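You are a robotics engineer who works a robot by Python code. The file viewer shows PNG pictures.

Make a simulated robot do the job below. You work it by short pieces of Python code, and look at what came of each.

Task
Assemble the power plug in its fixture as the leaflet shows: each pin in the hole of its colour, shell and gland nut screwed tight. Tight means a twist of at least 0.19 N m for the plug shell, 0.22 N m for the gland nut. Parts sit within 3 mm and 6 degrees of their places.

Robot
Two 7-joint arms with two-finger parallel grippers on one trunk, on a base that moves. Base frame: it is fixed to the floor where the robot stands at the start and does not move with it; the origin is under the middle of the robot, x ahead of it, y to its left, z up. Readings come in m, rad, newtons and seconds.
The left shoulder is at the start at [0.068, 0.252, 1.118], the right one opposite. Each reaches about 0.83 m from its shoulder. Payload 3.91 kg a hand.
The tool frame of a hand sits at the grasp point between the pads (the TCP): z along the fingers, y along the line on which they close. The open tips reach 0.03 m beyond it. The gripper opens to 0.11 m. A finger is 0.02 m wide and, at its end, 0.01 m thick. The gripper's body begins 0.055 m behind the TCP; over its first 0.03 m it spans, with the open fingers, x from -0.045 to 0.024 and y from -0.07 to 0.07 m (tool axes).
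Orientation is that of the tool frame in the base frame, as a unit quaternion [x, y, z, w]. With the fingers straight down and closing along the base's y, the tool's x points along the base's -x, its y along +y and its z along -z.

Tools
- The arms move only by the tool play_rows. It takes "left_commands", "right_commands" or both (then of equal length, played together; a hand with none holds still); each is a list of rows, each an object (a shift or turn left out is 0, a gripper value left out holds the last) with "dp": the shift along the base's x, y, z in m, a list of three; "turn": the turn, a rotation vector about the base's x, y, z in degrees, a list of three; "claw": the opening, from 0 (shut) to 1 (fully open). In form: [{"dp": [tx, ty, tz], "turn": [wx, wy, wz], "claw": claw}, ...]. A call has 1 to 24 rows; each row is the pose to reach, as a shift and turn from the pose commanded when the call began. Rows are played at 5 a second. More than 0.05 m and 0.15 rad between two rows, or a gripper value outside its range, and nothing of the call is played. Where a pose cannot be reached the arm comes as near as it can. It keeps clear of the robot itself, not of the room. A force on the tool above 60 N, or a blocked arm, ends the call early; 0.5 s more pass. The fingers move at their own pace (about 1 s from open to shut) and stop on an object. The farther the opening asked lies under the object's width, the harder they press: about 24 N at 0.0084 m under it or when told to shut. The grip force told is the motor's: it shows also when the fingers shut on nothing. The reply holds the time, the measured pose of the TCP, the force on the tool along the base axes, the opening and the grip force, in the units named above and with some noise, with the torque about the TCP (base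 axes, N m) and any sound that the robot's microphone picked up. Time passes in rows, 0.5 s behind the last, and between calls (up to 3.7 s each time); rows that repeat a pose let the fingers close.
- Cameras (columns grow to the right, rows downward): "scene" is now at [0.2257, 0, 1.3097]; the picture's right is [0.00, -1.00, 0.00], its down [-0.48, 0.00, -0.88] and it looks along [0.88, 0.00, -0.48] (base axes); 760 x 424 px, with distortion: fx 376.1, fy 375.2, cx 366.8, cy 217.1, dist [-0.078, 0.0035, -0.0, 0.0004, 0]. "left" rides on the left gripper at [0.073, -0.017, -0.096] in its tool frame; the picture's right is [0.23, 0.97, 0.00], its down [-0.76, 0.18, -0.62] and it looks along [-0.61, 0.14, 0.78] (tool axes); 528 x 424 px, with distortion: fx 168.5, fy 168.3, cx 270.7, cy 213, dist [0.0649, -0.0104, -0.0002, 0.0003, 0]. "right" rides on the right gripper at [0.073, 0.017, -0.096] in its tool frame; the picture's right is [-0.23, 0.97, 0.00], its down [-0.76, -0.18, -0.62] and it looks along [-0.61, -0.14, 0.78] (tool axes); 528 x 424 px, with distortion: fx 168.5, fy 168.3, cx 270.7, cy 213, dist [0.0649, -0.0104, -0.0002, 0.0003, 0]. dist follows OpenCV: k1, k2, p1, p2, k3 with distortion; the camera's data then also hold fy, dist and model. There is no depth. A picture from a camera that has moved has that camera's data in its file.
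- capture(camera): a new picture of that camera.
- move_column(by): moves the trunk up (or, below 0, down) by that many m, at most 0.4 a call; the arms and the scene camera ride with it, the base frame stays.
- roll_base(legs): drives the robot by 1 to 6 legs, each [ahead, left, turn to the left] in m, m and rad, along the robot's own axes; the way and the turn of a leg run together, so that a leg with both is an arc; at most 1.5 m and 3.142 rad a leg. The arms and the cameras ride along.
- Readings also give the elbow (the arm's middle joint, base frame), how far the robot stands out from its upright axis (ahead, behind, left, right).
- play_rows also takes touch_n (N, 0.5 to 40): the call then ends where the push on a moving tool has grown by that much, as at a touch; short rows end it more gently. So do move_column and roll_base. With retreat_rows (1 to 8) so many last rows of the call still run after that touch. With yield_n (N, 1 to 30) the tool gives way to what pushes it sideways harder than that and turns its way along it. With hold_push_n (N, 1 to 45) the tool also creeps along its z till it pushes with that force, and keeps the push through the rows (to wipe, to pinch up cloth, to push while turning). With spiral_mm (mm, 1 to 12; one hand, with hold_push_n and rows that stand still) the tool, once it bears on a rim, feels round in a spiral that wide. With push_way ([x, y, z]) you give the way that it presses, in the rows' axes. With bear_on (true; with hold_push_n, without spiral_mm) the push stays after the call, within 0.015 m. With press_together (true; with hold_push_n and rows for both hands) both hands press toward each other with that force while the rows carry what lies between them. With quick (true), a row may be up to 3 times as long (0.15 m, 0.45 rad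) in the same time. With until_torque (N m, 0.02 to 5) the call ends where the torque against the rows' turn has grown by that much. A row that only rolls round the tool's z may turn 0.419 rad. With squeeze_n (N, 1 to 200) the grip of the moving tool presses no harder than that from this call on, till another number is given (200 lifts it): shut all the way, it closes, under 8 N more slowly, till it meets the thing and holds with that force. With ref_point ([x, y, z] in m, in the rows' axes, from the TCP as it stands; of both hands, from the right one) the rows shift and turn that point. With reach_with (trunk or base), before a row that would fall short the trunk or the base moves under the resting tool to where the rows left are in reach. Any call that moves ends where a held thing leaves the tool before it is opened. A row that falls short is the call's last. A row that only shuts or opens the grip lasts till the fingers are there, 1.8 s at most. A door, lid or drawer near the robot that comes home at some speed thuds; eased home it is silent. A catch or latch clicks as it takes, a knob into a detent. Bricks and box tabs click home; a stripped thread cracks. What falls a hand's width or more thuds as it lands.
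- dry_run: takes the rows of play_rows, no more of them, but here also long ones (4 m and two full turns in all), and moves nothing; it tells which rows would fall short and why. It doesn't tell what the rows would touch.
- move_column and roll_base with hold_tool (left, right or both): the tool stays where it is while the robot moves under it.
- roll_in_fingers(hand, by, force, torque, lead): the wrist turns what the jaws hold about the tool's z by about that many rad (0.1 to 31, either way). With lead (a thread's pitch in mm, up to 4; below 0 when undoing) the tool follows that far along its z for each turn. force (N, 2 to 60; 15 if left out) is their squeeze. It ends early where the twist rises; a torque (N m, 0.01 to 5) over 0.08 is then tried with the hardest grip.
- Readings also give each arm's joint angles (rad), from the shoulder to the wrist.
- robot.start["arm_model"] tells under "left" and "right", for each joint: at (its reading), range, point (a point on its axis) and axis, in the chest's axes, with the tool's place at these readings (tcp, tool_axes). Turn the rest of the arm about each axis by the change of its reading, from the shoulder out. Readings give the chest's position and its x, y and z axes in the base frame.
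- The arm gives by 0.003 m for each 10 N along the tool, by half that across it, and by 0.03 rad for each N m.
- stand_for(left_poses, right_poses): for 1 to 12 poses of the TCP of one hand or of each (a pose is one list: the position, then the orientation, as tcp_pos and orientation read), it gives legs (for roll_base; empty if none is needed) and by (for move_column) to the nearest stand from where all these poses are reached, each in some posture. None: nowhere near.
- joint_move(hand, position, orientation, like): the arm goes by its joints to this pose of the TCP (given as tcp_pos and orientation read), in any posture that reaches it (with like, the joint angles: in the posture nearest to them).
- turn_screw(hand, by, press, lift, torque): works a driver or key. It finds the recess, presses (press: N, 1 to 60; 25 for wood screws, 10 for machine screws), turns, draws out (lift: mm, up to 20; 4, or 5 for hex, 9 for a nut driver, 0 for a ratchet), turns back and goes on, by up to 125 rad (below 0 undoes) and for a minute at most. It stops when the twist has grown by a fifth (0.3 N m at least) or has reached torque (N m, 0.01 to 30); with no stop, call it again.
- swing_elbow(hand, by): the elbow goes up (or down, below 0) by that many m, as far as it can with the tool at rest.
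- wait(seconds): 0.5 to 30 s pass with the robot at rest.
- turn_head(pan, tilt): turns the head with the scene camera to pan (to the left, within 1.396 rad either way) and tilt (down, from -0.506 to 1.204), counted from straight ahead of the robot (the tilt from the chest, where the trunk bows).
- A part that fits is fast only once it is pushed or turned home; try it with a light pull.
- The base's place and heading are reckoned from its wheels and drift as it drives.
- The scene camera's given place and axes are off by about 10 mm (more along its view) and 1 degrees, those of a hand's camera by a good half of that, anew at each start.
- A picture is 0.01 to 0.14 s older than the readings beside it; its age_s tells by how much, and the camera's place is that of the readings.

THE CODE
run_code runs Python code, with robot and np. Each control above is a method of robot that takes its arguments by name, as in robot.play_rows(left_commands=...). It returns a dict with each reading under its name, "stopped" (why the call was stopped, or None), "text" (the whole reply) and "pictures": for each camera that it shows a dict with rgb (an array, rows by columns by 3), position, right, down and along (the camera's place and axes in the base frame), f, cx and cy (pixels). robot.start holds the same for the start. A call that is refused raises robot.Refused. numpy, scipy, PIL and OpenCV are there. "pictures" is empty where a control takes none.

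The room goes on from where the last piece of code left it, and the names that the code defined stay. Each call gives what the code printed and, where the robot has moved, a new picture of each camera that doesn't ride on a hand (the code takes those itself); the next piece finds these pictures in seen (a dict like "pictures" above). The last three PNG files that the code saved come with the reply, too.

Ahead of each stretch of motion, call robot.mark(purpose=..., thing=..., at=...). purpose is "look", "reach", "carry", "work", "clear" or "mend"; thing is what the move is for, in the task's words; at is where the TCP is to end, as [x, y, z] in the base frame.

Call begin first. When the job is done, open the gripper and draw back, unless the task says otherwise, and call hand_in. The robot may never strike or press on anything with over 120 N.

Request:
begin()

```text
The code runs in /workdir/runs/start0.
clock: 0.0
left_tcp_pos: [0.3135, 0.3587, 1.215]
left_orientation: [0.0, 1.0, 0.0, 0.0]
left_ft_force: [0.4, 0.6, 0.3]
left_wrist_torque: [0.02, 0.01, 0.01]
left_gripper_width: 0.1098
left_finger_force: 0.0
left_joint angles: [0.707, 2.25, 0.354, 2.016, 2.436, -1.721, 0.567]
left_elbow: [0.0479, 0.5041, 1.3353]
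right_tcp_pos: [0.3001, 0.0012, 1.1799]
right_orientation: [0.0, 1.0, 0.0, 0.0]
right_ft_force: [-0.3, -0.2, -0.3]
right_wrist_torque: [0.02, 0.03, -0.01]
right_gripper_width: 0.1101
right_finger_force: 0.1
right_joint angles: [2.349, 0.098, -1.005, 1.885, -1.077, 2.011, -1.159]
right_elbow: [0.3845, -0.261, 1.2267]
trunk travel left (down, up): [-0.382, 0.132]
robot x, y, heading: [0.0017, -0.0013, 0.002]
stands out: [0.456, 0.297, 0.586, 0.331]
chest position: [0.0505, 0.0006, 1.1272]
chest axes: [[0.8795, 0.0, -0.4759], [0.0, 1.0, 0.0], [0.4759, 0.0, 0.8795]]
head pan, tilt: [0.0, 0.499]
at 0 s; pictures: scene
```

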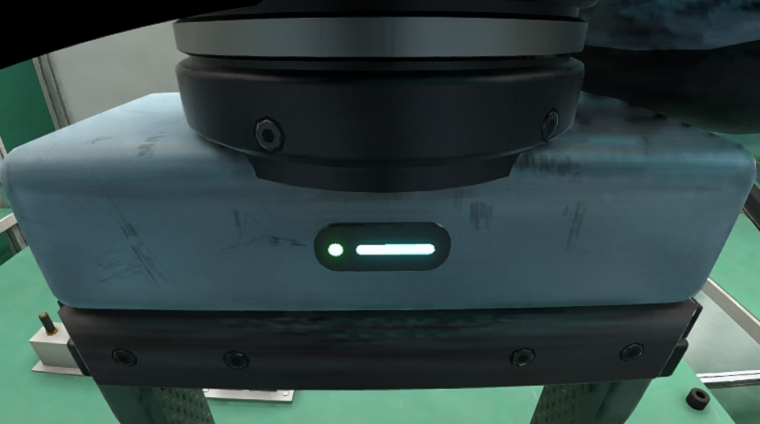

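```python
from PIL import Image
import cv2
print(robot.start.keys())
for k,v in robot.start.items():
    if k not in('pictures','text'): print(k,v)
def save(p,name,s=1):
    im=Image.fromarray(p['rgb'])
    if s!=1: im=im.resize((int(im.width*s),int(im.height*s)),Image.LANCZOS)
    im.save(name)
for c in ['left','right']:
    r=robot.capture(camera=c)
    p=r['pictures'][c]
    print({k:v for k,v in p.items() if k!='rgb'})
    save(p,c+'.png',2)
print({k:v for k,v in robot.start['pictures']['scene'].items() if k!='rgb'})
```

```text
dict_keys(['stopped', 'text', 'clock', 'left_tcp_pos', 'left_orientation', 'left_ft_force', 'left_wrist_torque', 'left_gripper_width', 'left_finger_force', 'left_joint angles', 'left_elbow', 'right_tcp_pos', 'right_orientation', 'right_ft_force', 'right_wrist_torque', 'right_gripper_width', 'right_finger_force', 'right_joint angles', 'right_elbow', 'trunk travel left (down, up)', 'robot x, y, heading', 'stands out', 'chest position', 'chest axes', 'head pan, tilt', 'pictures', 'arm_model'])
stopped None
clock 0.0
left_tcp_pos [0.3135, 0.3587, 1.215]
left_orientation [0.0, 1.0, 0.0, 0.0]
left_ft_force [0.4, 0.6, 0.3]
left_wrist_torque [0.02, 0.01, 0.01]
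left_gripper_width 0.1098
left_finger_force 0.0
left_joint angles [0.707, 2.25, 0.354, 2.016, 2.436, -1.721, 0.567]
left_elbow [0.0479, 0.5041, 1.3353]
right_tcp_pos [0.3001, 0.0012, 1.1799]
right_orientation [0.0, 1.0, 0.0, 0.0]
right_ft_force [-0.3, -0.2, -0.3]
right_wrist_torque [0.02, 0.03, -0.01]
right_gripper_width 0.1101
right_finger_force 0.1
right_joint angles [2.349, 0.098, -1.005, 1.885, -1.077, 2.011, -1.159]
right_elbow [0.3845, -0.261, 1.2267]
trunk travel left (down, up) [-0.382, 0.132]
robot x, y, heading [0.0017, -0.0013, 0.002]
stands out [0.456, 0.297, 0.586, 0.331]
chest position [0.0505, 0.0006, 1.1272]
chest axes [[0.8795, 0.0, -0.4759], [0.0, 1.0, 0.0], [0.4759, 0.0, 0.8795]]
head pan, tilt [0.0, 0.499]
arm_model {'left': {'at': [0.70686, 2.25008, 0.35378, 2.0162, 2.43613, -1.72159, 0.56758], 'range': [[-1.15192, 2.96706], [-0.40143, 2.56563], [-2.56563, 2.56563], [0.03491, 2.51327], [-2.86234, 2.86234], [-2.00713, 2.00713], [-3.00197, 3.00197]], 'point': [[0.02, 0.182, 0.0], [0.02, 0.252, 0.0], [-0.0207, 0.3297, 0.0477], [-0.0996, 0.5044, 0.1834], [-0.0387, 0.4704, 0.2589], [0.0995, 0.3593, 0.3694], [0.1257, 0.3593, 0.321]], 'axis': [[0.0, -1.0, 0.0], [0.7604, 0.0, 0.6494], [0.408, -0.778, -0.4778], [0.7374, 0.5894, -0.3299], [-0.6615, 0.5316, -0.5289], [-0.473, -0.8431, -0.2558], [-0.4759, 0.0002, 0.8795]], 'slides': [False, False, False, False, False, False, False], 'tcp': [0.1899, 0.3593, 0.2023], 'tool_axes': [[-0.8795, 0.0002, -0.4759], [0.0002, 1.0, -0.0001], [0.4759, -0.0002, -0.8795]]}, 'right': {'at': [2.34921, 0.09774, -1.00583, 1.88478, -1.07617, 2.00992, -1.15925], 'range': [[-1.15192, 2.96706], [-0.40143, 2.56563], [-2.56563, 2.56563], [0.03491, 2.51327], [-2.86234, 2.86234], [-2.00713, 2.00713], [-3.00197, 3.00197]], 'point': [[0.02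, -0.182, 0.0], [0.02, -0.252, 0.0], [0.0908, -0.2617, 0.0698], [0.2463, -0.2593, 0.2457], [0.2124, -0.1727, 0.2896], [0.1037, 0.0006, 0.3317], [0.1298, 0.0006, 0.2833]], 'axis': [[0.0, -1.0, 0.0], [0.7021, 0.0, -0.7121], [0.7087, -0.0976, 0.6987], [-0.6302, -0.5329, 0.5647], [-0.5206, 0.8296, 0.2018], [-0.8061, -0.3998, -0.4362], [0.4759, 0.0001, -0.8795]], 'slides': [False, False, False, False, False, False, False], 'tcp': [0.1941, 0.0006, 0.1646], 'tool_axes': [[-0.8795, 0.0002, -0.4759], [0.0002, 1.0, 0.0002], [0.4759, 0.0001, -0.8795]]}}
{'position': array([0.2417, 0.3415, 1.3103]), 'right': array([-0.2265,  0.974 , -0.002 ]), 'down': array([0.762 , 0.1785, 0.6225]), 'along': array([ 0.6066,  0.1396, -0.7827]), 'f': 168.5, 'cx': 270.7, 'cy': 213.0, 'fy': 168.3, 'dist': array([ 0.0649, -0.0104, -0.0002,  0.0003,  0.    ]), 'model': 'radial', 'age_s': 0.042}
{'position': array([0.2257, 0.0168, 1.2733]), 'right': array([2.285e-01, 9.736e-01, 1.000e-04]), 'down': array([ 0.7611, -0.1787,  0.6236]), 'along': array([ 0.6072, -0.1424, -0.7817]), 'f': 168.5, 'cx': 270.7, 'cy': 213.0, 'fy': 168.3, 'dist': array([ 0.0649, -0.0104, -0.0002,  0.0003,  0.    ]), 'model': 'radial', 'age_s': 0.047}
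{'position': array([0.2257, 0.    , 1.3097]), 'right': array([ 0., -1.,  0.]), 'down': array([-0.4793,  0.    , -0.8776]), 'along': array([ 0.8776,  0.    , -0.4793]), 'f': 376.1, 'cx': 366.8, 'cy': 217.1, 'fy': 375.2, 'dist': array([-0.078 ,  0.0035, -0.    ,  0.0004,  0.    ]), 'model': 'radial', 'age_s': 0.036}
at 0 s; pictures: left.png, right.png
```

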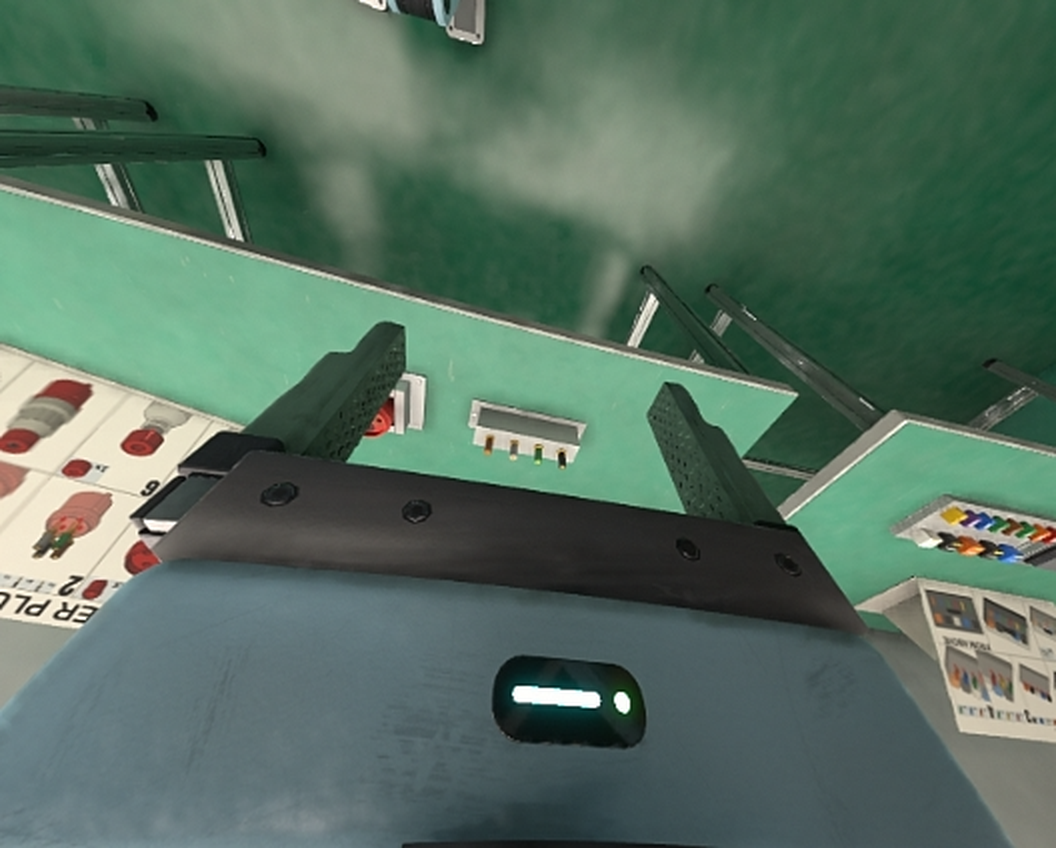

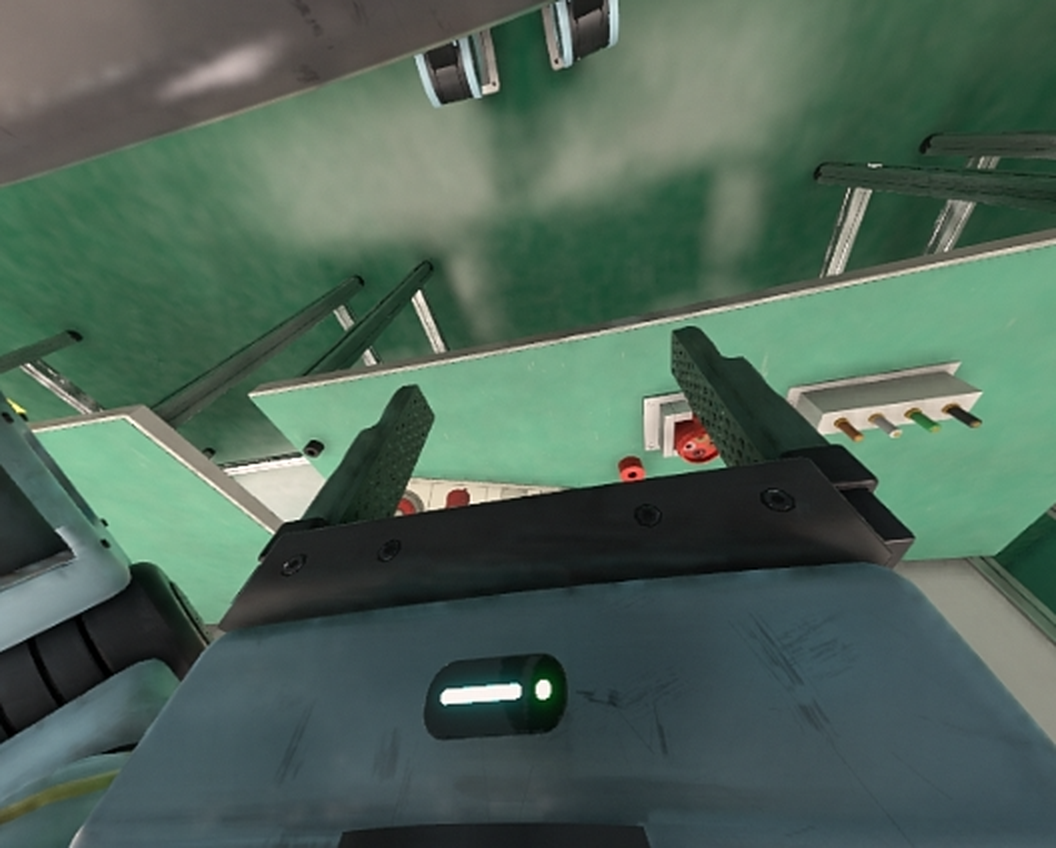

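```python
from scipy.spatial.transform import Rotation as Rot, Slerp
def sm(n):
    t=np.arange(1,n+1)/n
    return 0.5-0.5*np.cos(np.pi*t)
rows=[{"dp":list(np.array([0.0,-0.32,0.0])*s)} for s in sm(12)]
print(robot.dry_run(right_commands=rows)['text'])
```

```text
every row is in reach
at 0 s; pictures: scene
```

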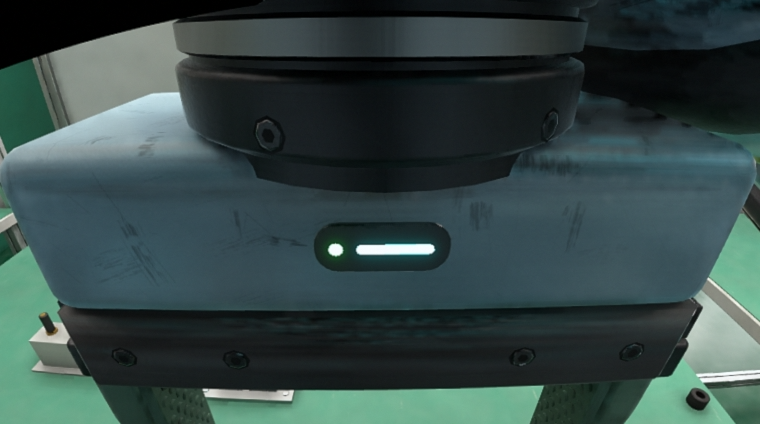

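```python
robot.mark(purpose="look",thing="leaflet and plug parts",at=[0.30,-0.319,1.18])
r=robot.play_rows(right_commands=rows)
print(r['text'])
r=robot.turn_head(pan=0,tilt=0.30)
print(r['text'])
p=robot.capture(camera='scene')['pictures']['scene']
print({k:v for k,v in p.items() if k!='rgb'})
save(p,'scene.png',2)
```

```text
clock: 2.9
left_tcp_pos: [0.3135, 0.3587, 1.2151]
left_orientation: [0.0, 1.0, 0.0, 0.0]
left_ft_force: [0.4, 0.2, 0.0]
left_wrist_torque: [0.0, 0.02, 0.01]
left_gripper_width: 0.1098
left_finger_force: 0.1
left_joint angles: [0.705, 2.25, 0.353, 2.019, 2.435, -1.719, 0.569]
left_elbow: [0.0472, 0.5025, 1.3359]
right_tcp_pos: [0.3, -0.321, 1.1799]
right_orientation: [0.0, 1.0, 0.001, 0.0]
right_ft_force: [0.1, -0.2, 0.1]
right_wrist_torque: [-0.02, -0.04, -0.03]
right_gripper_width: 0.1101
right_finger_force: 0.1
right_joint angles: [2.862, 1.223, -1.539, 2.189, -0.845, 2.009, -2.002]
right_elbow: [0.1664, -0.5535, 1.2203]
right joints allow a turn about the tool's z of: [4.887, -0.873]
trunk travel left (down, up): [-0.382, 0.132]
robot x, y, heading: [0.0017, -0.0013, 0.002]
stands out: [0.364, 0.297, 0.586, 0.622]
chest position: [0.051, -0.0002, 1.1267]
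chest axes: [[0.8802, 0.0, -0.4747], [0.0, 1.0, 0.0], [0.4747, 0.0, 0.8802]]
head pan, tilt: [0.0, 0.499]
clock: 4.0
left_tcp_pos: [0.3135, 0.3587, 1.2151]
left_orientation: [0.0, 1.0, 0.0, 0.0]
left_ft_force: [0.9, -0.8, -0.4]
left_wrist_torque: [0.01, -0.02, 0.0]
left_gripper_width: 0.1098
left_finger_force: 0.1
left_joint angles: [0.705, 2.25, 0.353, 2.018, 2.435, -1.719, 0.569]
left_elbow: [0.0472, 0.5025, 1.3359]
right_tcp_pos: [0.3, -0.321, 1.1802]
right_orientation: [0.0, 1.0, 0.0, 0.0]
right_ft_force: [-0.9, -0.1, 0.3]
right_wrist_torque: [0.0, 0.02, 0.0]
right_gripper_width: 0.1101
right_finger_force: 0.0
right_joint angles: [2.862, 1.222, -1.538, 2.187, -0.845, 2.011, -2.002]
right_elbow: [0.1664, -0.5535, 1.2203]
trunk travel left (down, up): [-0.382, 0.132]
robot x, y, heading: [0.0017, -0.0013, 0.002]
stands out: [0.364, 0.297, 0.586, 0.622]
chest position: [0.051, -0.0002, 1.1267]
chest axes: [[0.8801, 0.0, -0.4747], [0.0, 1.0, 0.0], [0.4747, 0.0, 0.8801]]
head pan, tilt: [0.0, 0.3]
{'position': array([0.229 , 0.    , 1.3319]), 'right': array([ 0., -1.,  0.]), 'down': array([-0.2962,  0.    , -0.9551]), 'along': array([ 0.9551,  0.    , -0.2962]), 'f': 376.1, 'cx': 366.8, 'cy': 217.1, 'fy': 375.2, 'dist': array([-0.078 ,  0.0035, -0.    ,  0.0004,  0.    ]), 'model': 'radial', 'age_s': 0.038}
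at 4 s; pictures: scene, scene.png
```

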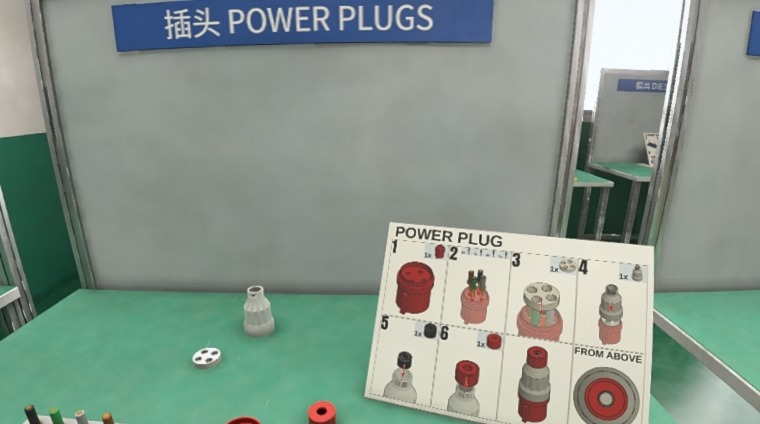

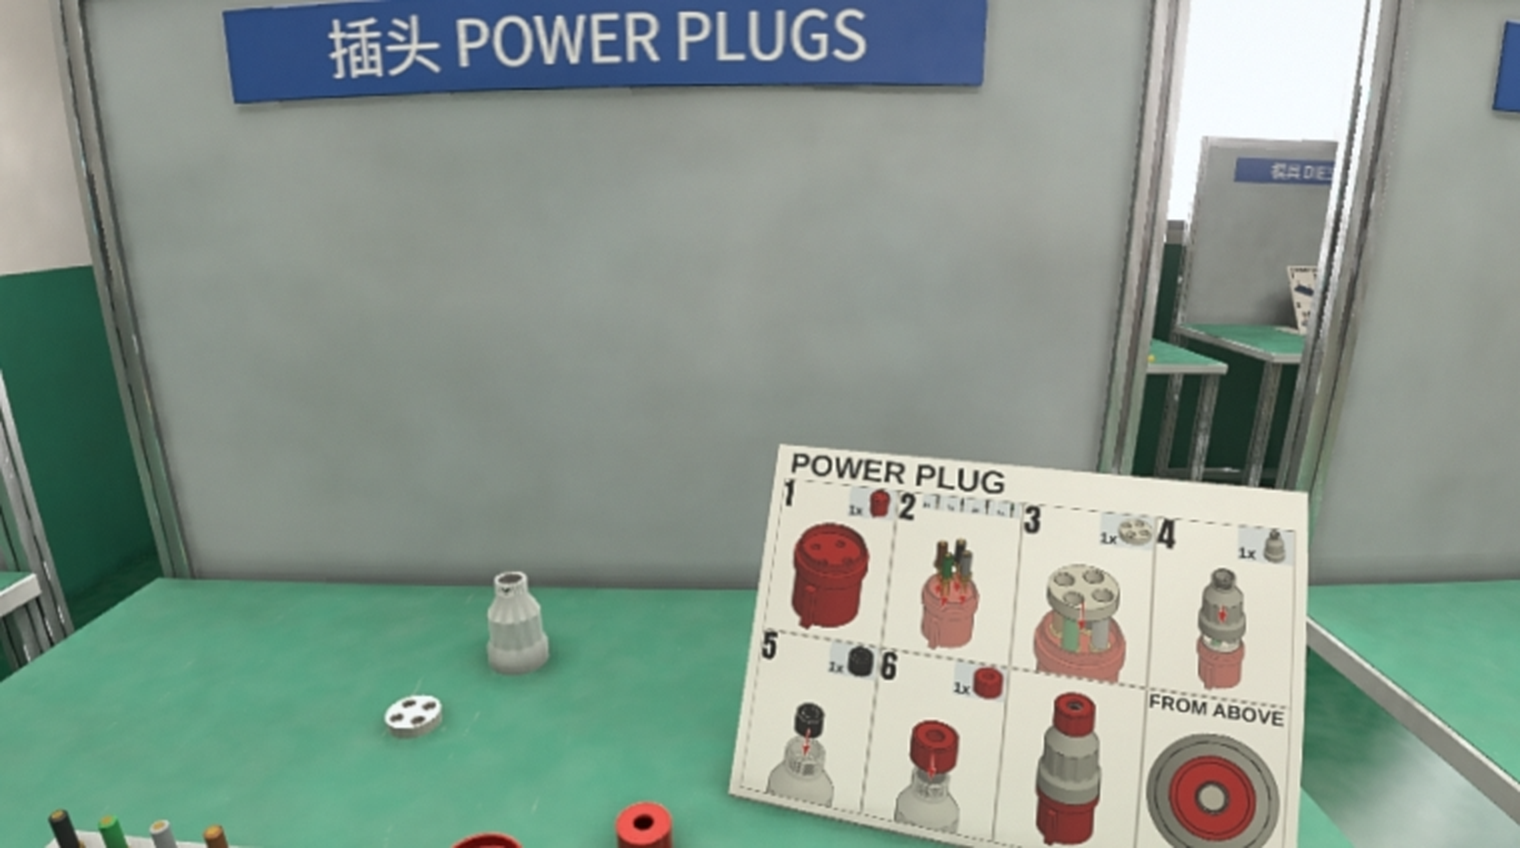

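```python
def cap(c,n=6):
    ps=[robot.capture(camera=c)['pictures'][c] for i in range(n)]
    p=dict(ps[-1]); p['rgb']=np.clip(np.mean([q['rgb'].astype(float) for q in ps],0)+0.5,0,255).astype(np.uint8)
    for k in ['position','right','down','along']:
        p[k]=np.mean([q[k] for q in ps],0)
    return p
def crop(p,name,x0,y0,x1,y1,s=5):
    im=Image.fromarray(p['rgb']).crop((x0,y0,x1,y1)); im=im.resize((im.width*s,im.height*s),Image.BICUBIC); im.save(name); return im
S0=cap('scene')
crop(S0,'leaf.png',360,215,660,424,5)
r=robot.turn_head(pan=0,tilt=0.75)
S1=cap('scene')
print({k:v for k,v in S1.items() if k!='rgb'})
save(S1,'scene.png',2)
```

```text
{'position': array([0.2151, 0.    , 1.2858]), 'right': array([ 0., -1.,  0.]), 'down': array([-0.6818,  0.    , -0.7316]), 'along': array([ 0.7316,  0.    , -0.6818]), 'f': 376.1, 'cx': 366.8, 'cy': 217.1, 'fy': 375.2, 'dist': array([-0.078 ,  0.0035, -0.    ,  0.0004,  0.    ]), 'model': 'radial', 'age_s': 0.039}
at 5 s; pictures: scene, leaf.png, scene.png
```

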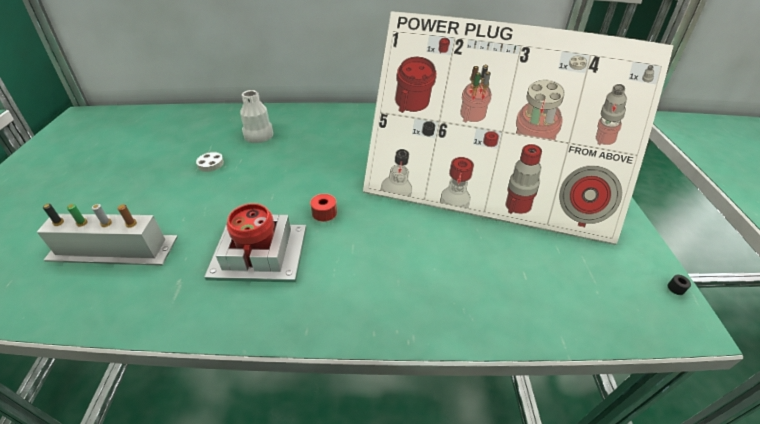

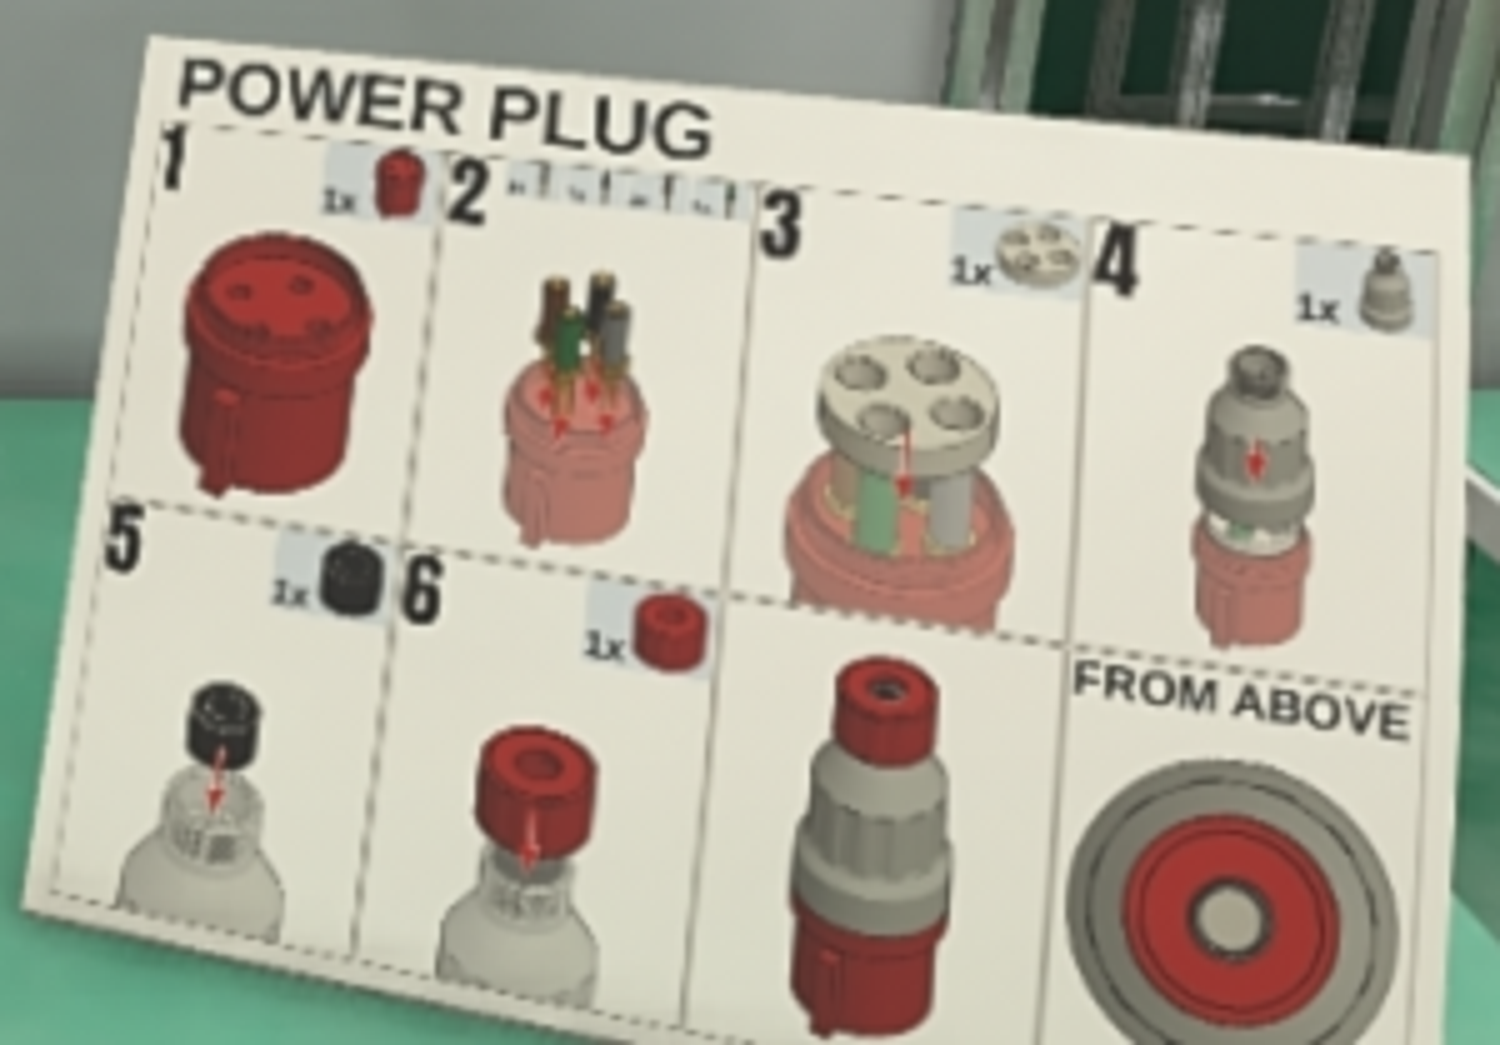

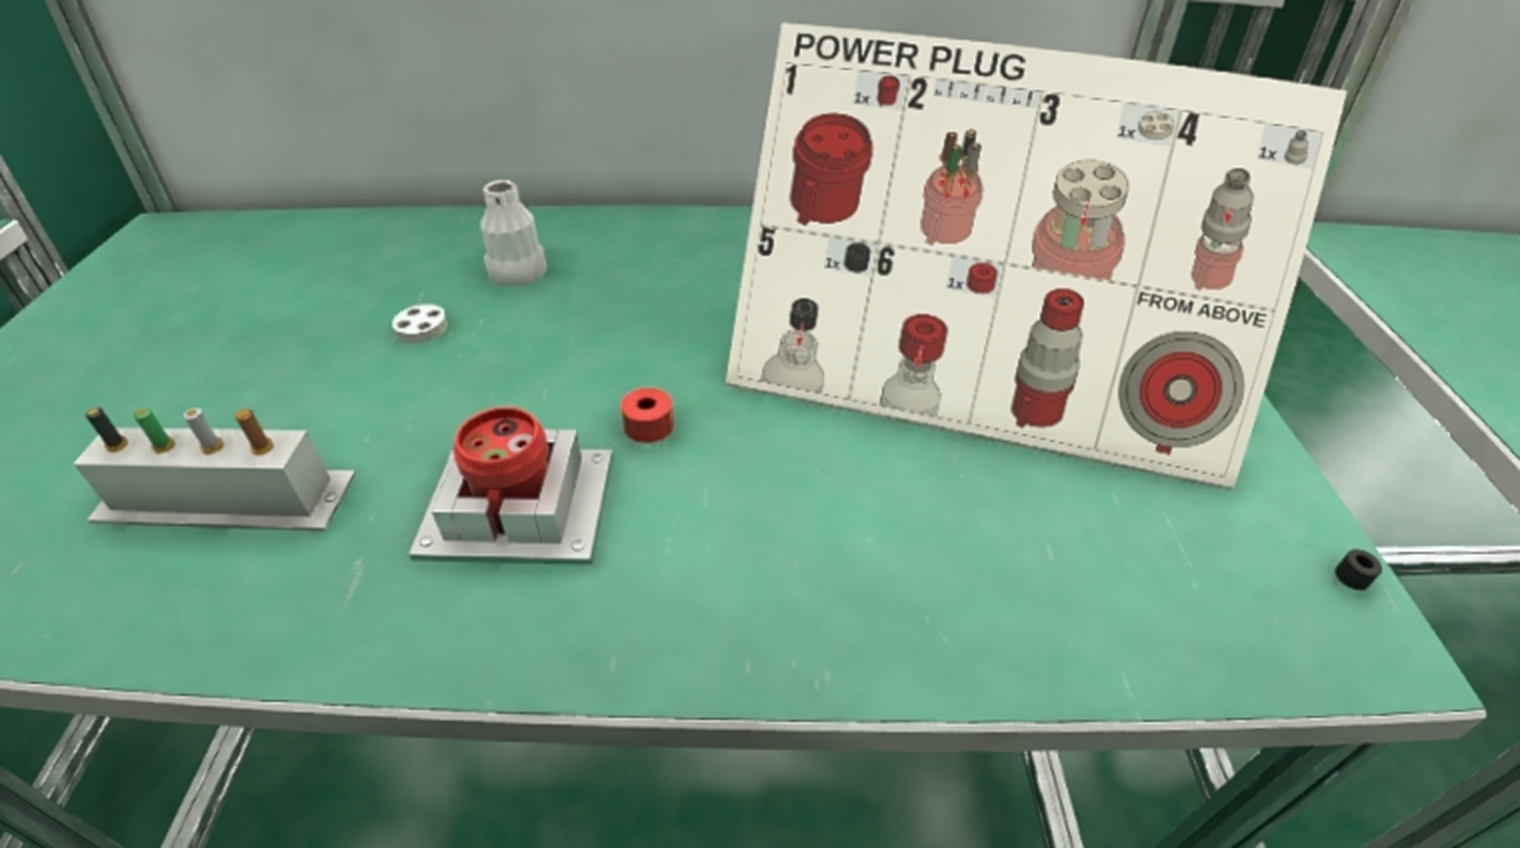

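```python
L1=cap('left'); R1=cap('right')
crop(S1,'a.png',25,180,350,295,5)
crop(L1,'b.png',140,160,330,260,8)
save(R1,'c.png',2)
def ray(p,u,v):
    K=np.array([[p['f'],0,p['cx']],[0,p['fy'],p['cy']],[0,0,1]])
    xy=cv2.undistortPointsIter(np.array([[[u,v]]],float),K,np.array(p['dist'],float),None,None,(cv2.TERM_CRITERIA_COUNT|cv2.TERM_CRITERIA_EPS,100,1e-10))[0,0]
    d=p['right']*xy[0]+p['down']*xy[1]+p['along']
    return np.array(p['position']),d/np.linalg.norm(d)
def proj(p,X):
    X=np.atleast_2d(X)-p['position']
    z=X@p['along']; x=X@p['right']/z; y=X@p['down']/z
    k1,k2,p1,p2,k3=p['dist']; r2=x*x+y*y; s=1+k1*r2+k2*r2*r2+k3*r2**3
    xd=x*s+2*p1*x*y+p2*(r2+2*x*x); yd=y*s+p1*(r2+2*y*y)+2*p2*x*y
    return np.stack([p['f']*xd+p['cx'],p['fy']*yd+p['cy']],-1)
def onz(p,u,v,z):
    o,d=ray(p,u,v); return o+d*(z-o[2])/d[2]
def tri(obs):
    A=np.zeros((3,3));b=np.zeros(3);rs=[ray(*o) for o in obs]
    for o,d in rs:
        M=np.eye(3)-np.outer(d,d);A+=M;b+=M@o
    X=np.linalg.solve(A,b)
    return X,[np.linalg.norm(np.cross(X-o,d)) for o,d in rs]
np.set_printoptions(precision=4,suppress=True)
```

```text
at 5 s; pictures: a.png, b.png, c.png
```

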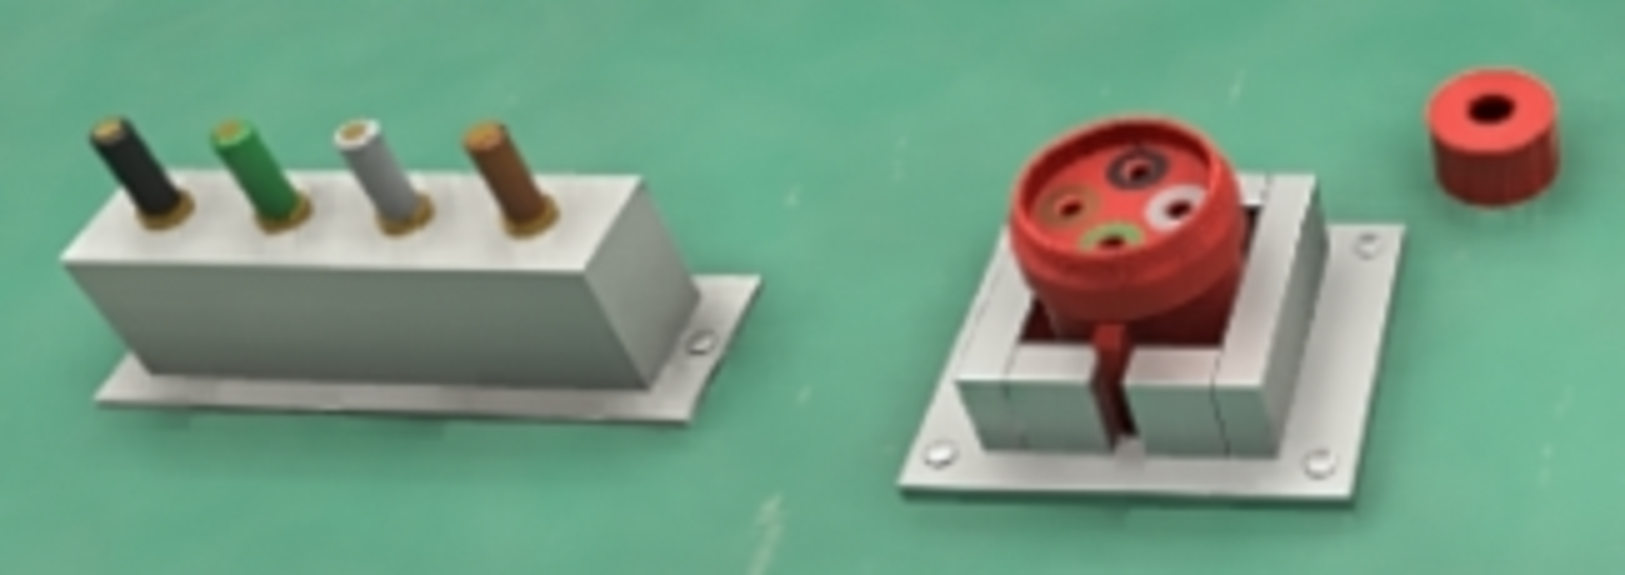

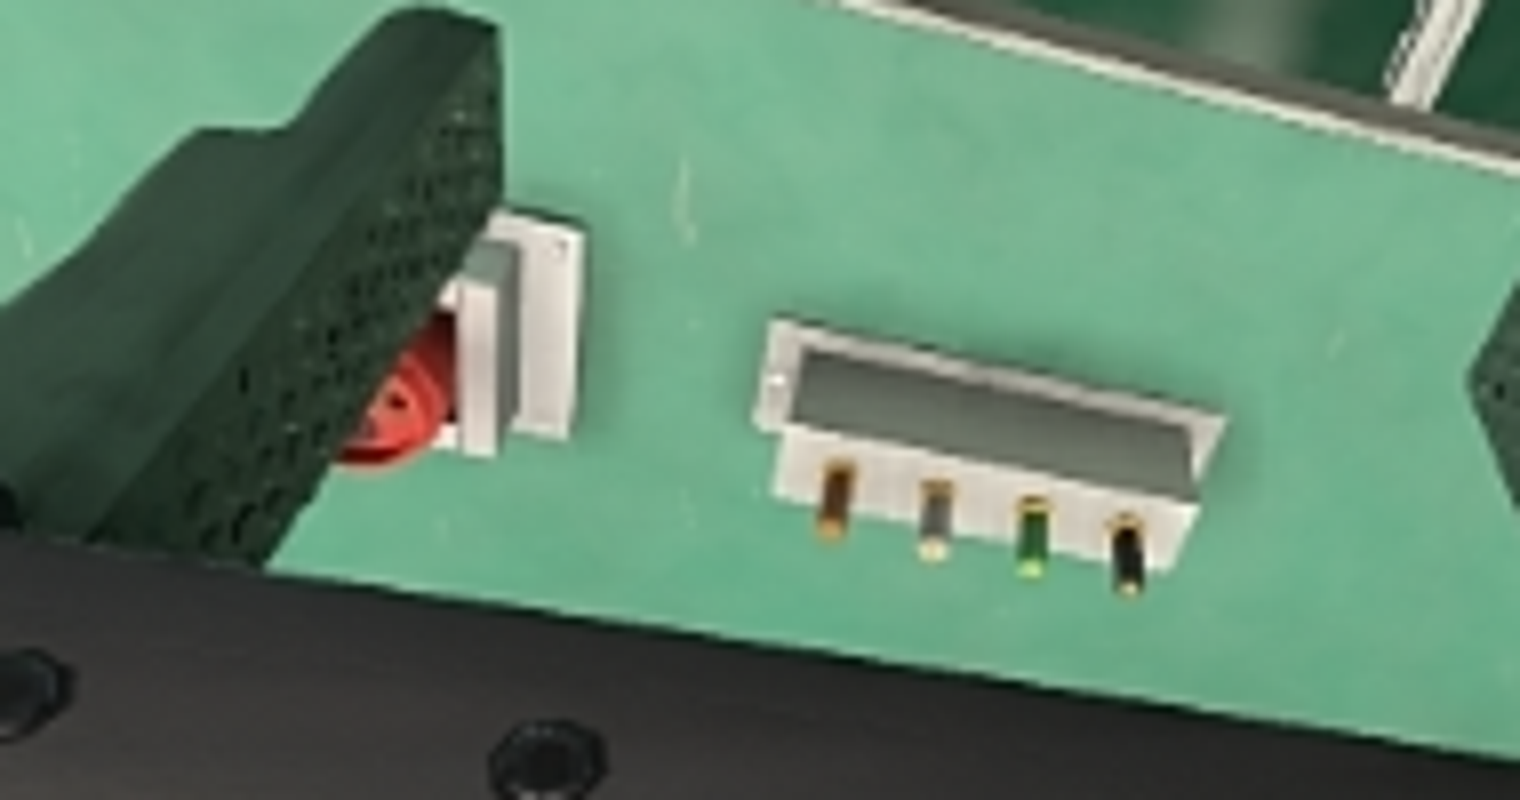

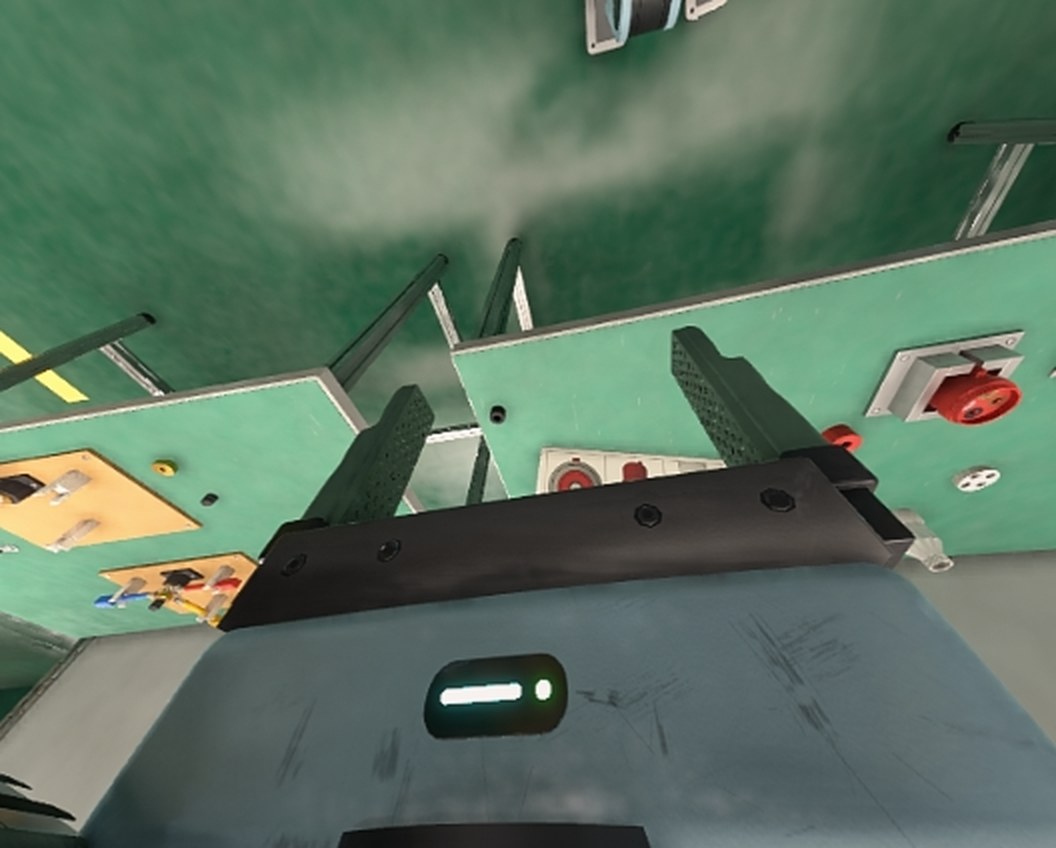

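```python
def px(x0,y0,s): return lambda X,Y:(x0+(X+0.5)/s-0.5,y0+(Y+0.5)/s-0.5)
a=px(25,180,5); b=px(140,160,8); c=px(0,0,2)
T={'black':[(S1,*a(111,129)),(L1,*b(1129,588))],'green':[(S1,*a(230,131)),(L1,*b(1030,568))],
'grey':[(S1,*a(356,132)),(L1,*b(933,549))],'brown':[(S1,*a(485,134)),(L1,*b(831,531))],
'rackNL':[(S1,*a(96,401)),(L1,*b(1227,418))],'rackNR':[(S1,*a(689,418)),(L1,*b(771,320))],
'fixNL':[(S1,*a(900,485)),(L1,*b(586,233)),(R1,*c(1024,331))],'fixNR':[(S1,*a(1352,495)),(R1,*c(897,351))],
'fixFR':[(S1,*a(1405,226)),(R1,*c(865,416))],'seal':[(S1,*c(1359,569)),(R1,*c(498,414))],
'disc':[(S1,*c(419,319)),(R1,*c(978,480))],'shell':[(S1,*c(500,186)),(R1,*c(940,565))],
'corner':[(S1,*c(1485,712)),(R1,*c(452,351))]}
for k,o in T.items():
    X,e=tri(o); print(k,X,np.array(e))
```

```text
black [0.5864 0.4504 0.9578] [0.0033 0.0033]
green [0.5856 0.4125 0.9573] [0.0035 0.0035]
grey [0.5876 0.3764 0.9544] [0.004 0.004]
brown [0.5887 0.339  0.9527] [0.0039 0.0039]
rackNL [0.5591 0.489  0.8751] [0.0012 0.0012]
rackNR [0.5609 0.301  0.867 ] [0.0027 0.0027]
fixNL [0.5426 0.2295 0.8573] [0.0058 0.0023 0.0039]
fixNR [0.5444 0.1031 0.8509] [0.0051 0.0051]
fixFR [0.6525 0.1001 0.8528] [0.0059 0.0059]
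seal [ 0.5018 -0.4301  0.8828] [0.0069 0.0069]
disc [0.8467 0.3223 0.8517] [0.0057 0.0057]
shell [0.9582 0.2455 0.9399] [0.0087 0.0087]
corner [ 0.3947 -0.4567  0.8798] [0.0062 0.0062]
at 5 s; pictures: none, as the robot has not moved
```

```python
Q=[0,1,0,0]
Lp=[[0.587,0.45,0.96]+Q,[0.587,0.45,1.04]+Q,[0.60,0.165,0.96]+Q,[0.60,0.165,1.12]+Q,[0.83,0.31,0.895]+Q,[0.94,0.24,0.94]+Q,[0.94,0.24,1.05]+Q]
Rp=[[0.51,-0.44,0.895]+Q,[0.60,0.165,1.08]+Q,[0.60,0.165,1.03]+Q,[0.68,0.07,0.9]+Q]
for lp,rp in [(Lp,Rp),(Lp,None),(Lp[:4],None),(Lp[:5],None),(None,Rp)]:
    kw={}
    if lp: kw['left_poses']=lp
    if rp: kw['right_poses']=rp
    r=robot.stand_for(**kw); print({k:v for k,v in r.items() if k!='pictures'})
print(tri([(L1,*c(482,42)),(R1,*c(590,52))]))
```

```text
{'stopped': None, 'text': 'legs: None\nby: None', 'legs': None, 'by': None}
{'stopped': None, 'text': 'legs: [[0.225, 0.075, 0.0], [0.0, 0.0, -0.524]]\nby: 0.1', 'legs': [[0.225, 0.075, 0.0], [0.0, 0.0, -0.524]], 'by': 0.1}
{'stopped': None, 'text': 'legs: [[0.075, 0.0, 0.0]]\nby: 0.0', 'legs': [[0.075, 0.0, 0.0]], 'by': 0.0}
{'stopped': None, 'text': 'legs: [[0.225, 0.0, 0.0]]\nby: 0.0', 'legs': [[0.225, 0.0, 0.0]], 'by': 0.0}
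{'stopped': None, 'text': 'legs: [[0.15, 0.15, 0.0]]\nby: 0.0', 'legs': [[0.15, 0.15, 0.0]], 'by': 0.0}
(array([-0.0412, -0.0134, -1.0783]), [np.float64(0.004007454751302706), np.float64(0.004007454751302734)])
at 5 s; pictures: scene
```

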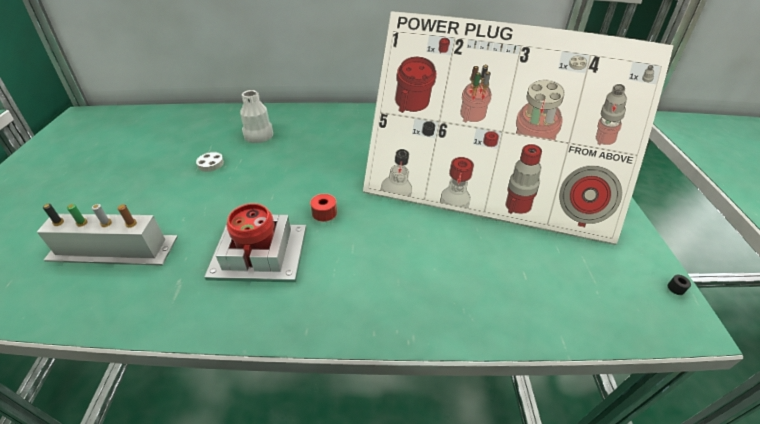

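```python
R0=dict(R1); R0['rgb']=np.array(Image.open('right.png').resize((528,424),Image.LANCZOS))
R0.update(position=np.array([0.2257,0.0168,1.2733]),right=np.array([0.2285,0.9736,0.0001]),down=np.array([0.7611,-0.1787,0.6236]),along=np.array([0.6072,-0.1424,-0.7817]))
crop(R0,'a.png',300,165,500,250,8)
crop(R1,'b.png',400,150,528,300,7)
crop(S1,'c.png',180,80,300,180,10)
for z in [0.86,0.87,0.88]:
    print(z,onz(S1,258,132,z),onz(S1,209.5,164,z),onz(S1,*c(1485,712),z),onz(S1,*c(2,682),z))
print(onz(L1,*c(482,42),0.02),onz(R1,*c(590,52),0.02),onz(R0,*c(495,90),0.02),onz(R0,*c(555,68),0.02))
```

```text
0.86 [0.9506 0.2423 0.86  ] [0.8278 0.3139 0.86  ] [ 0.4106 -0.4812  0.86  ] [0.432  0.4835 0.86  ]
0.87 [0.9334 0.2366 0.87  ] [0.8134 0.3065 0.87  ] [ 0.406  -0.4699  0.87  ] [0.4269 0.4722 0.87  ]
0.88 [0.9161 0.2309 0.88  ] [0.799  0.2992 0.88  ] [ 0.4014 -0.4586  0.88  ] [0.4218 0.4608 0.88  ]
[0.0867 0.1498 0.02  ] [ 0.0858 -0.1482  0.02  ] [ 0.0919 -0.0759  0.02  ] [0.0905 0.082  0.02  ]
at 5 s; pictures: a.png, b.png, c.png
```

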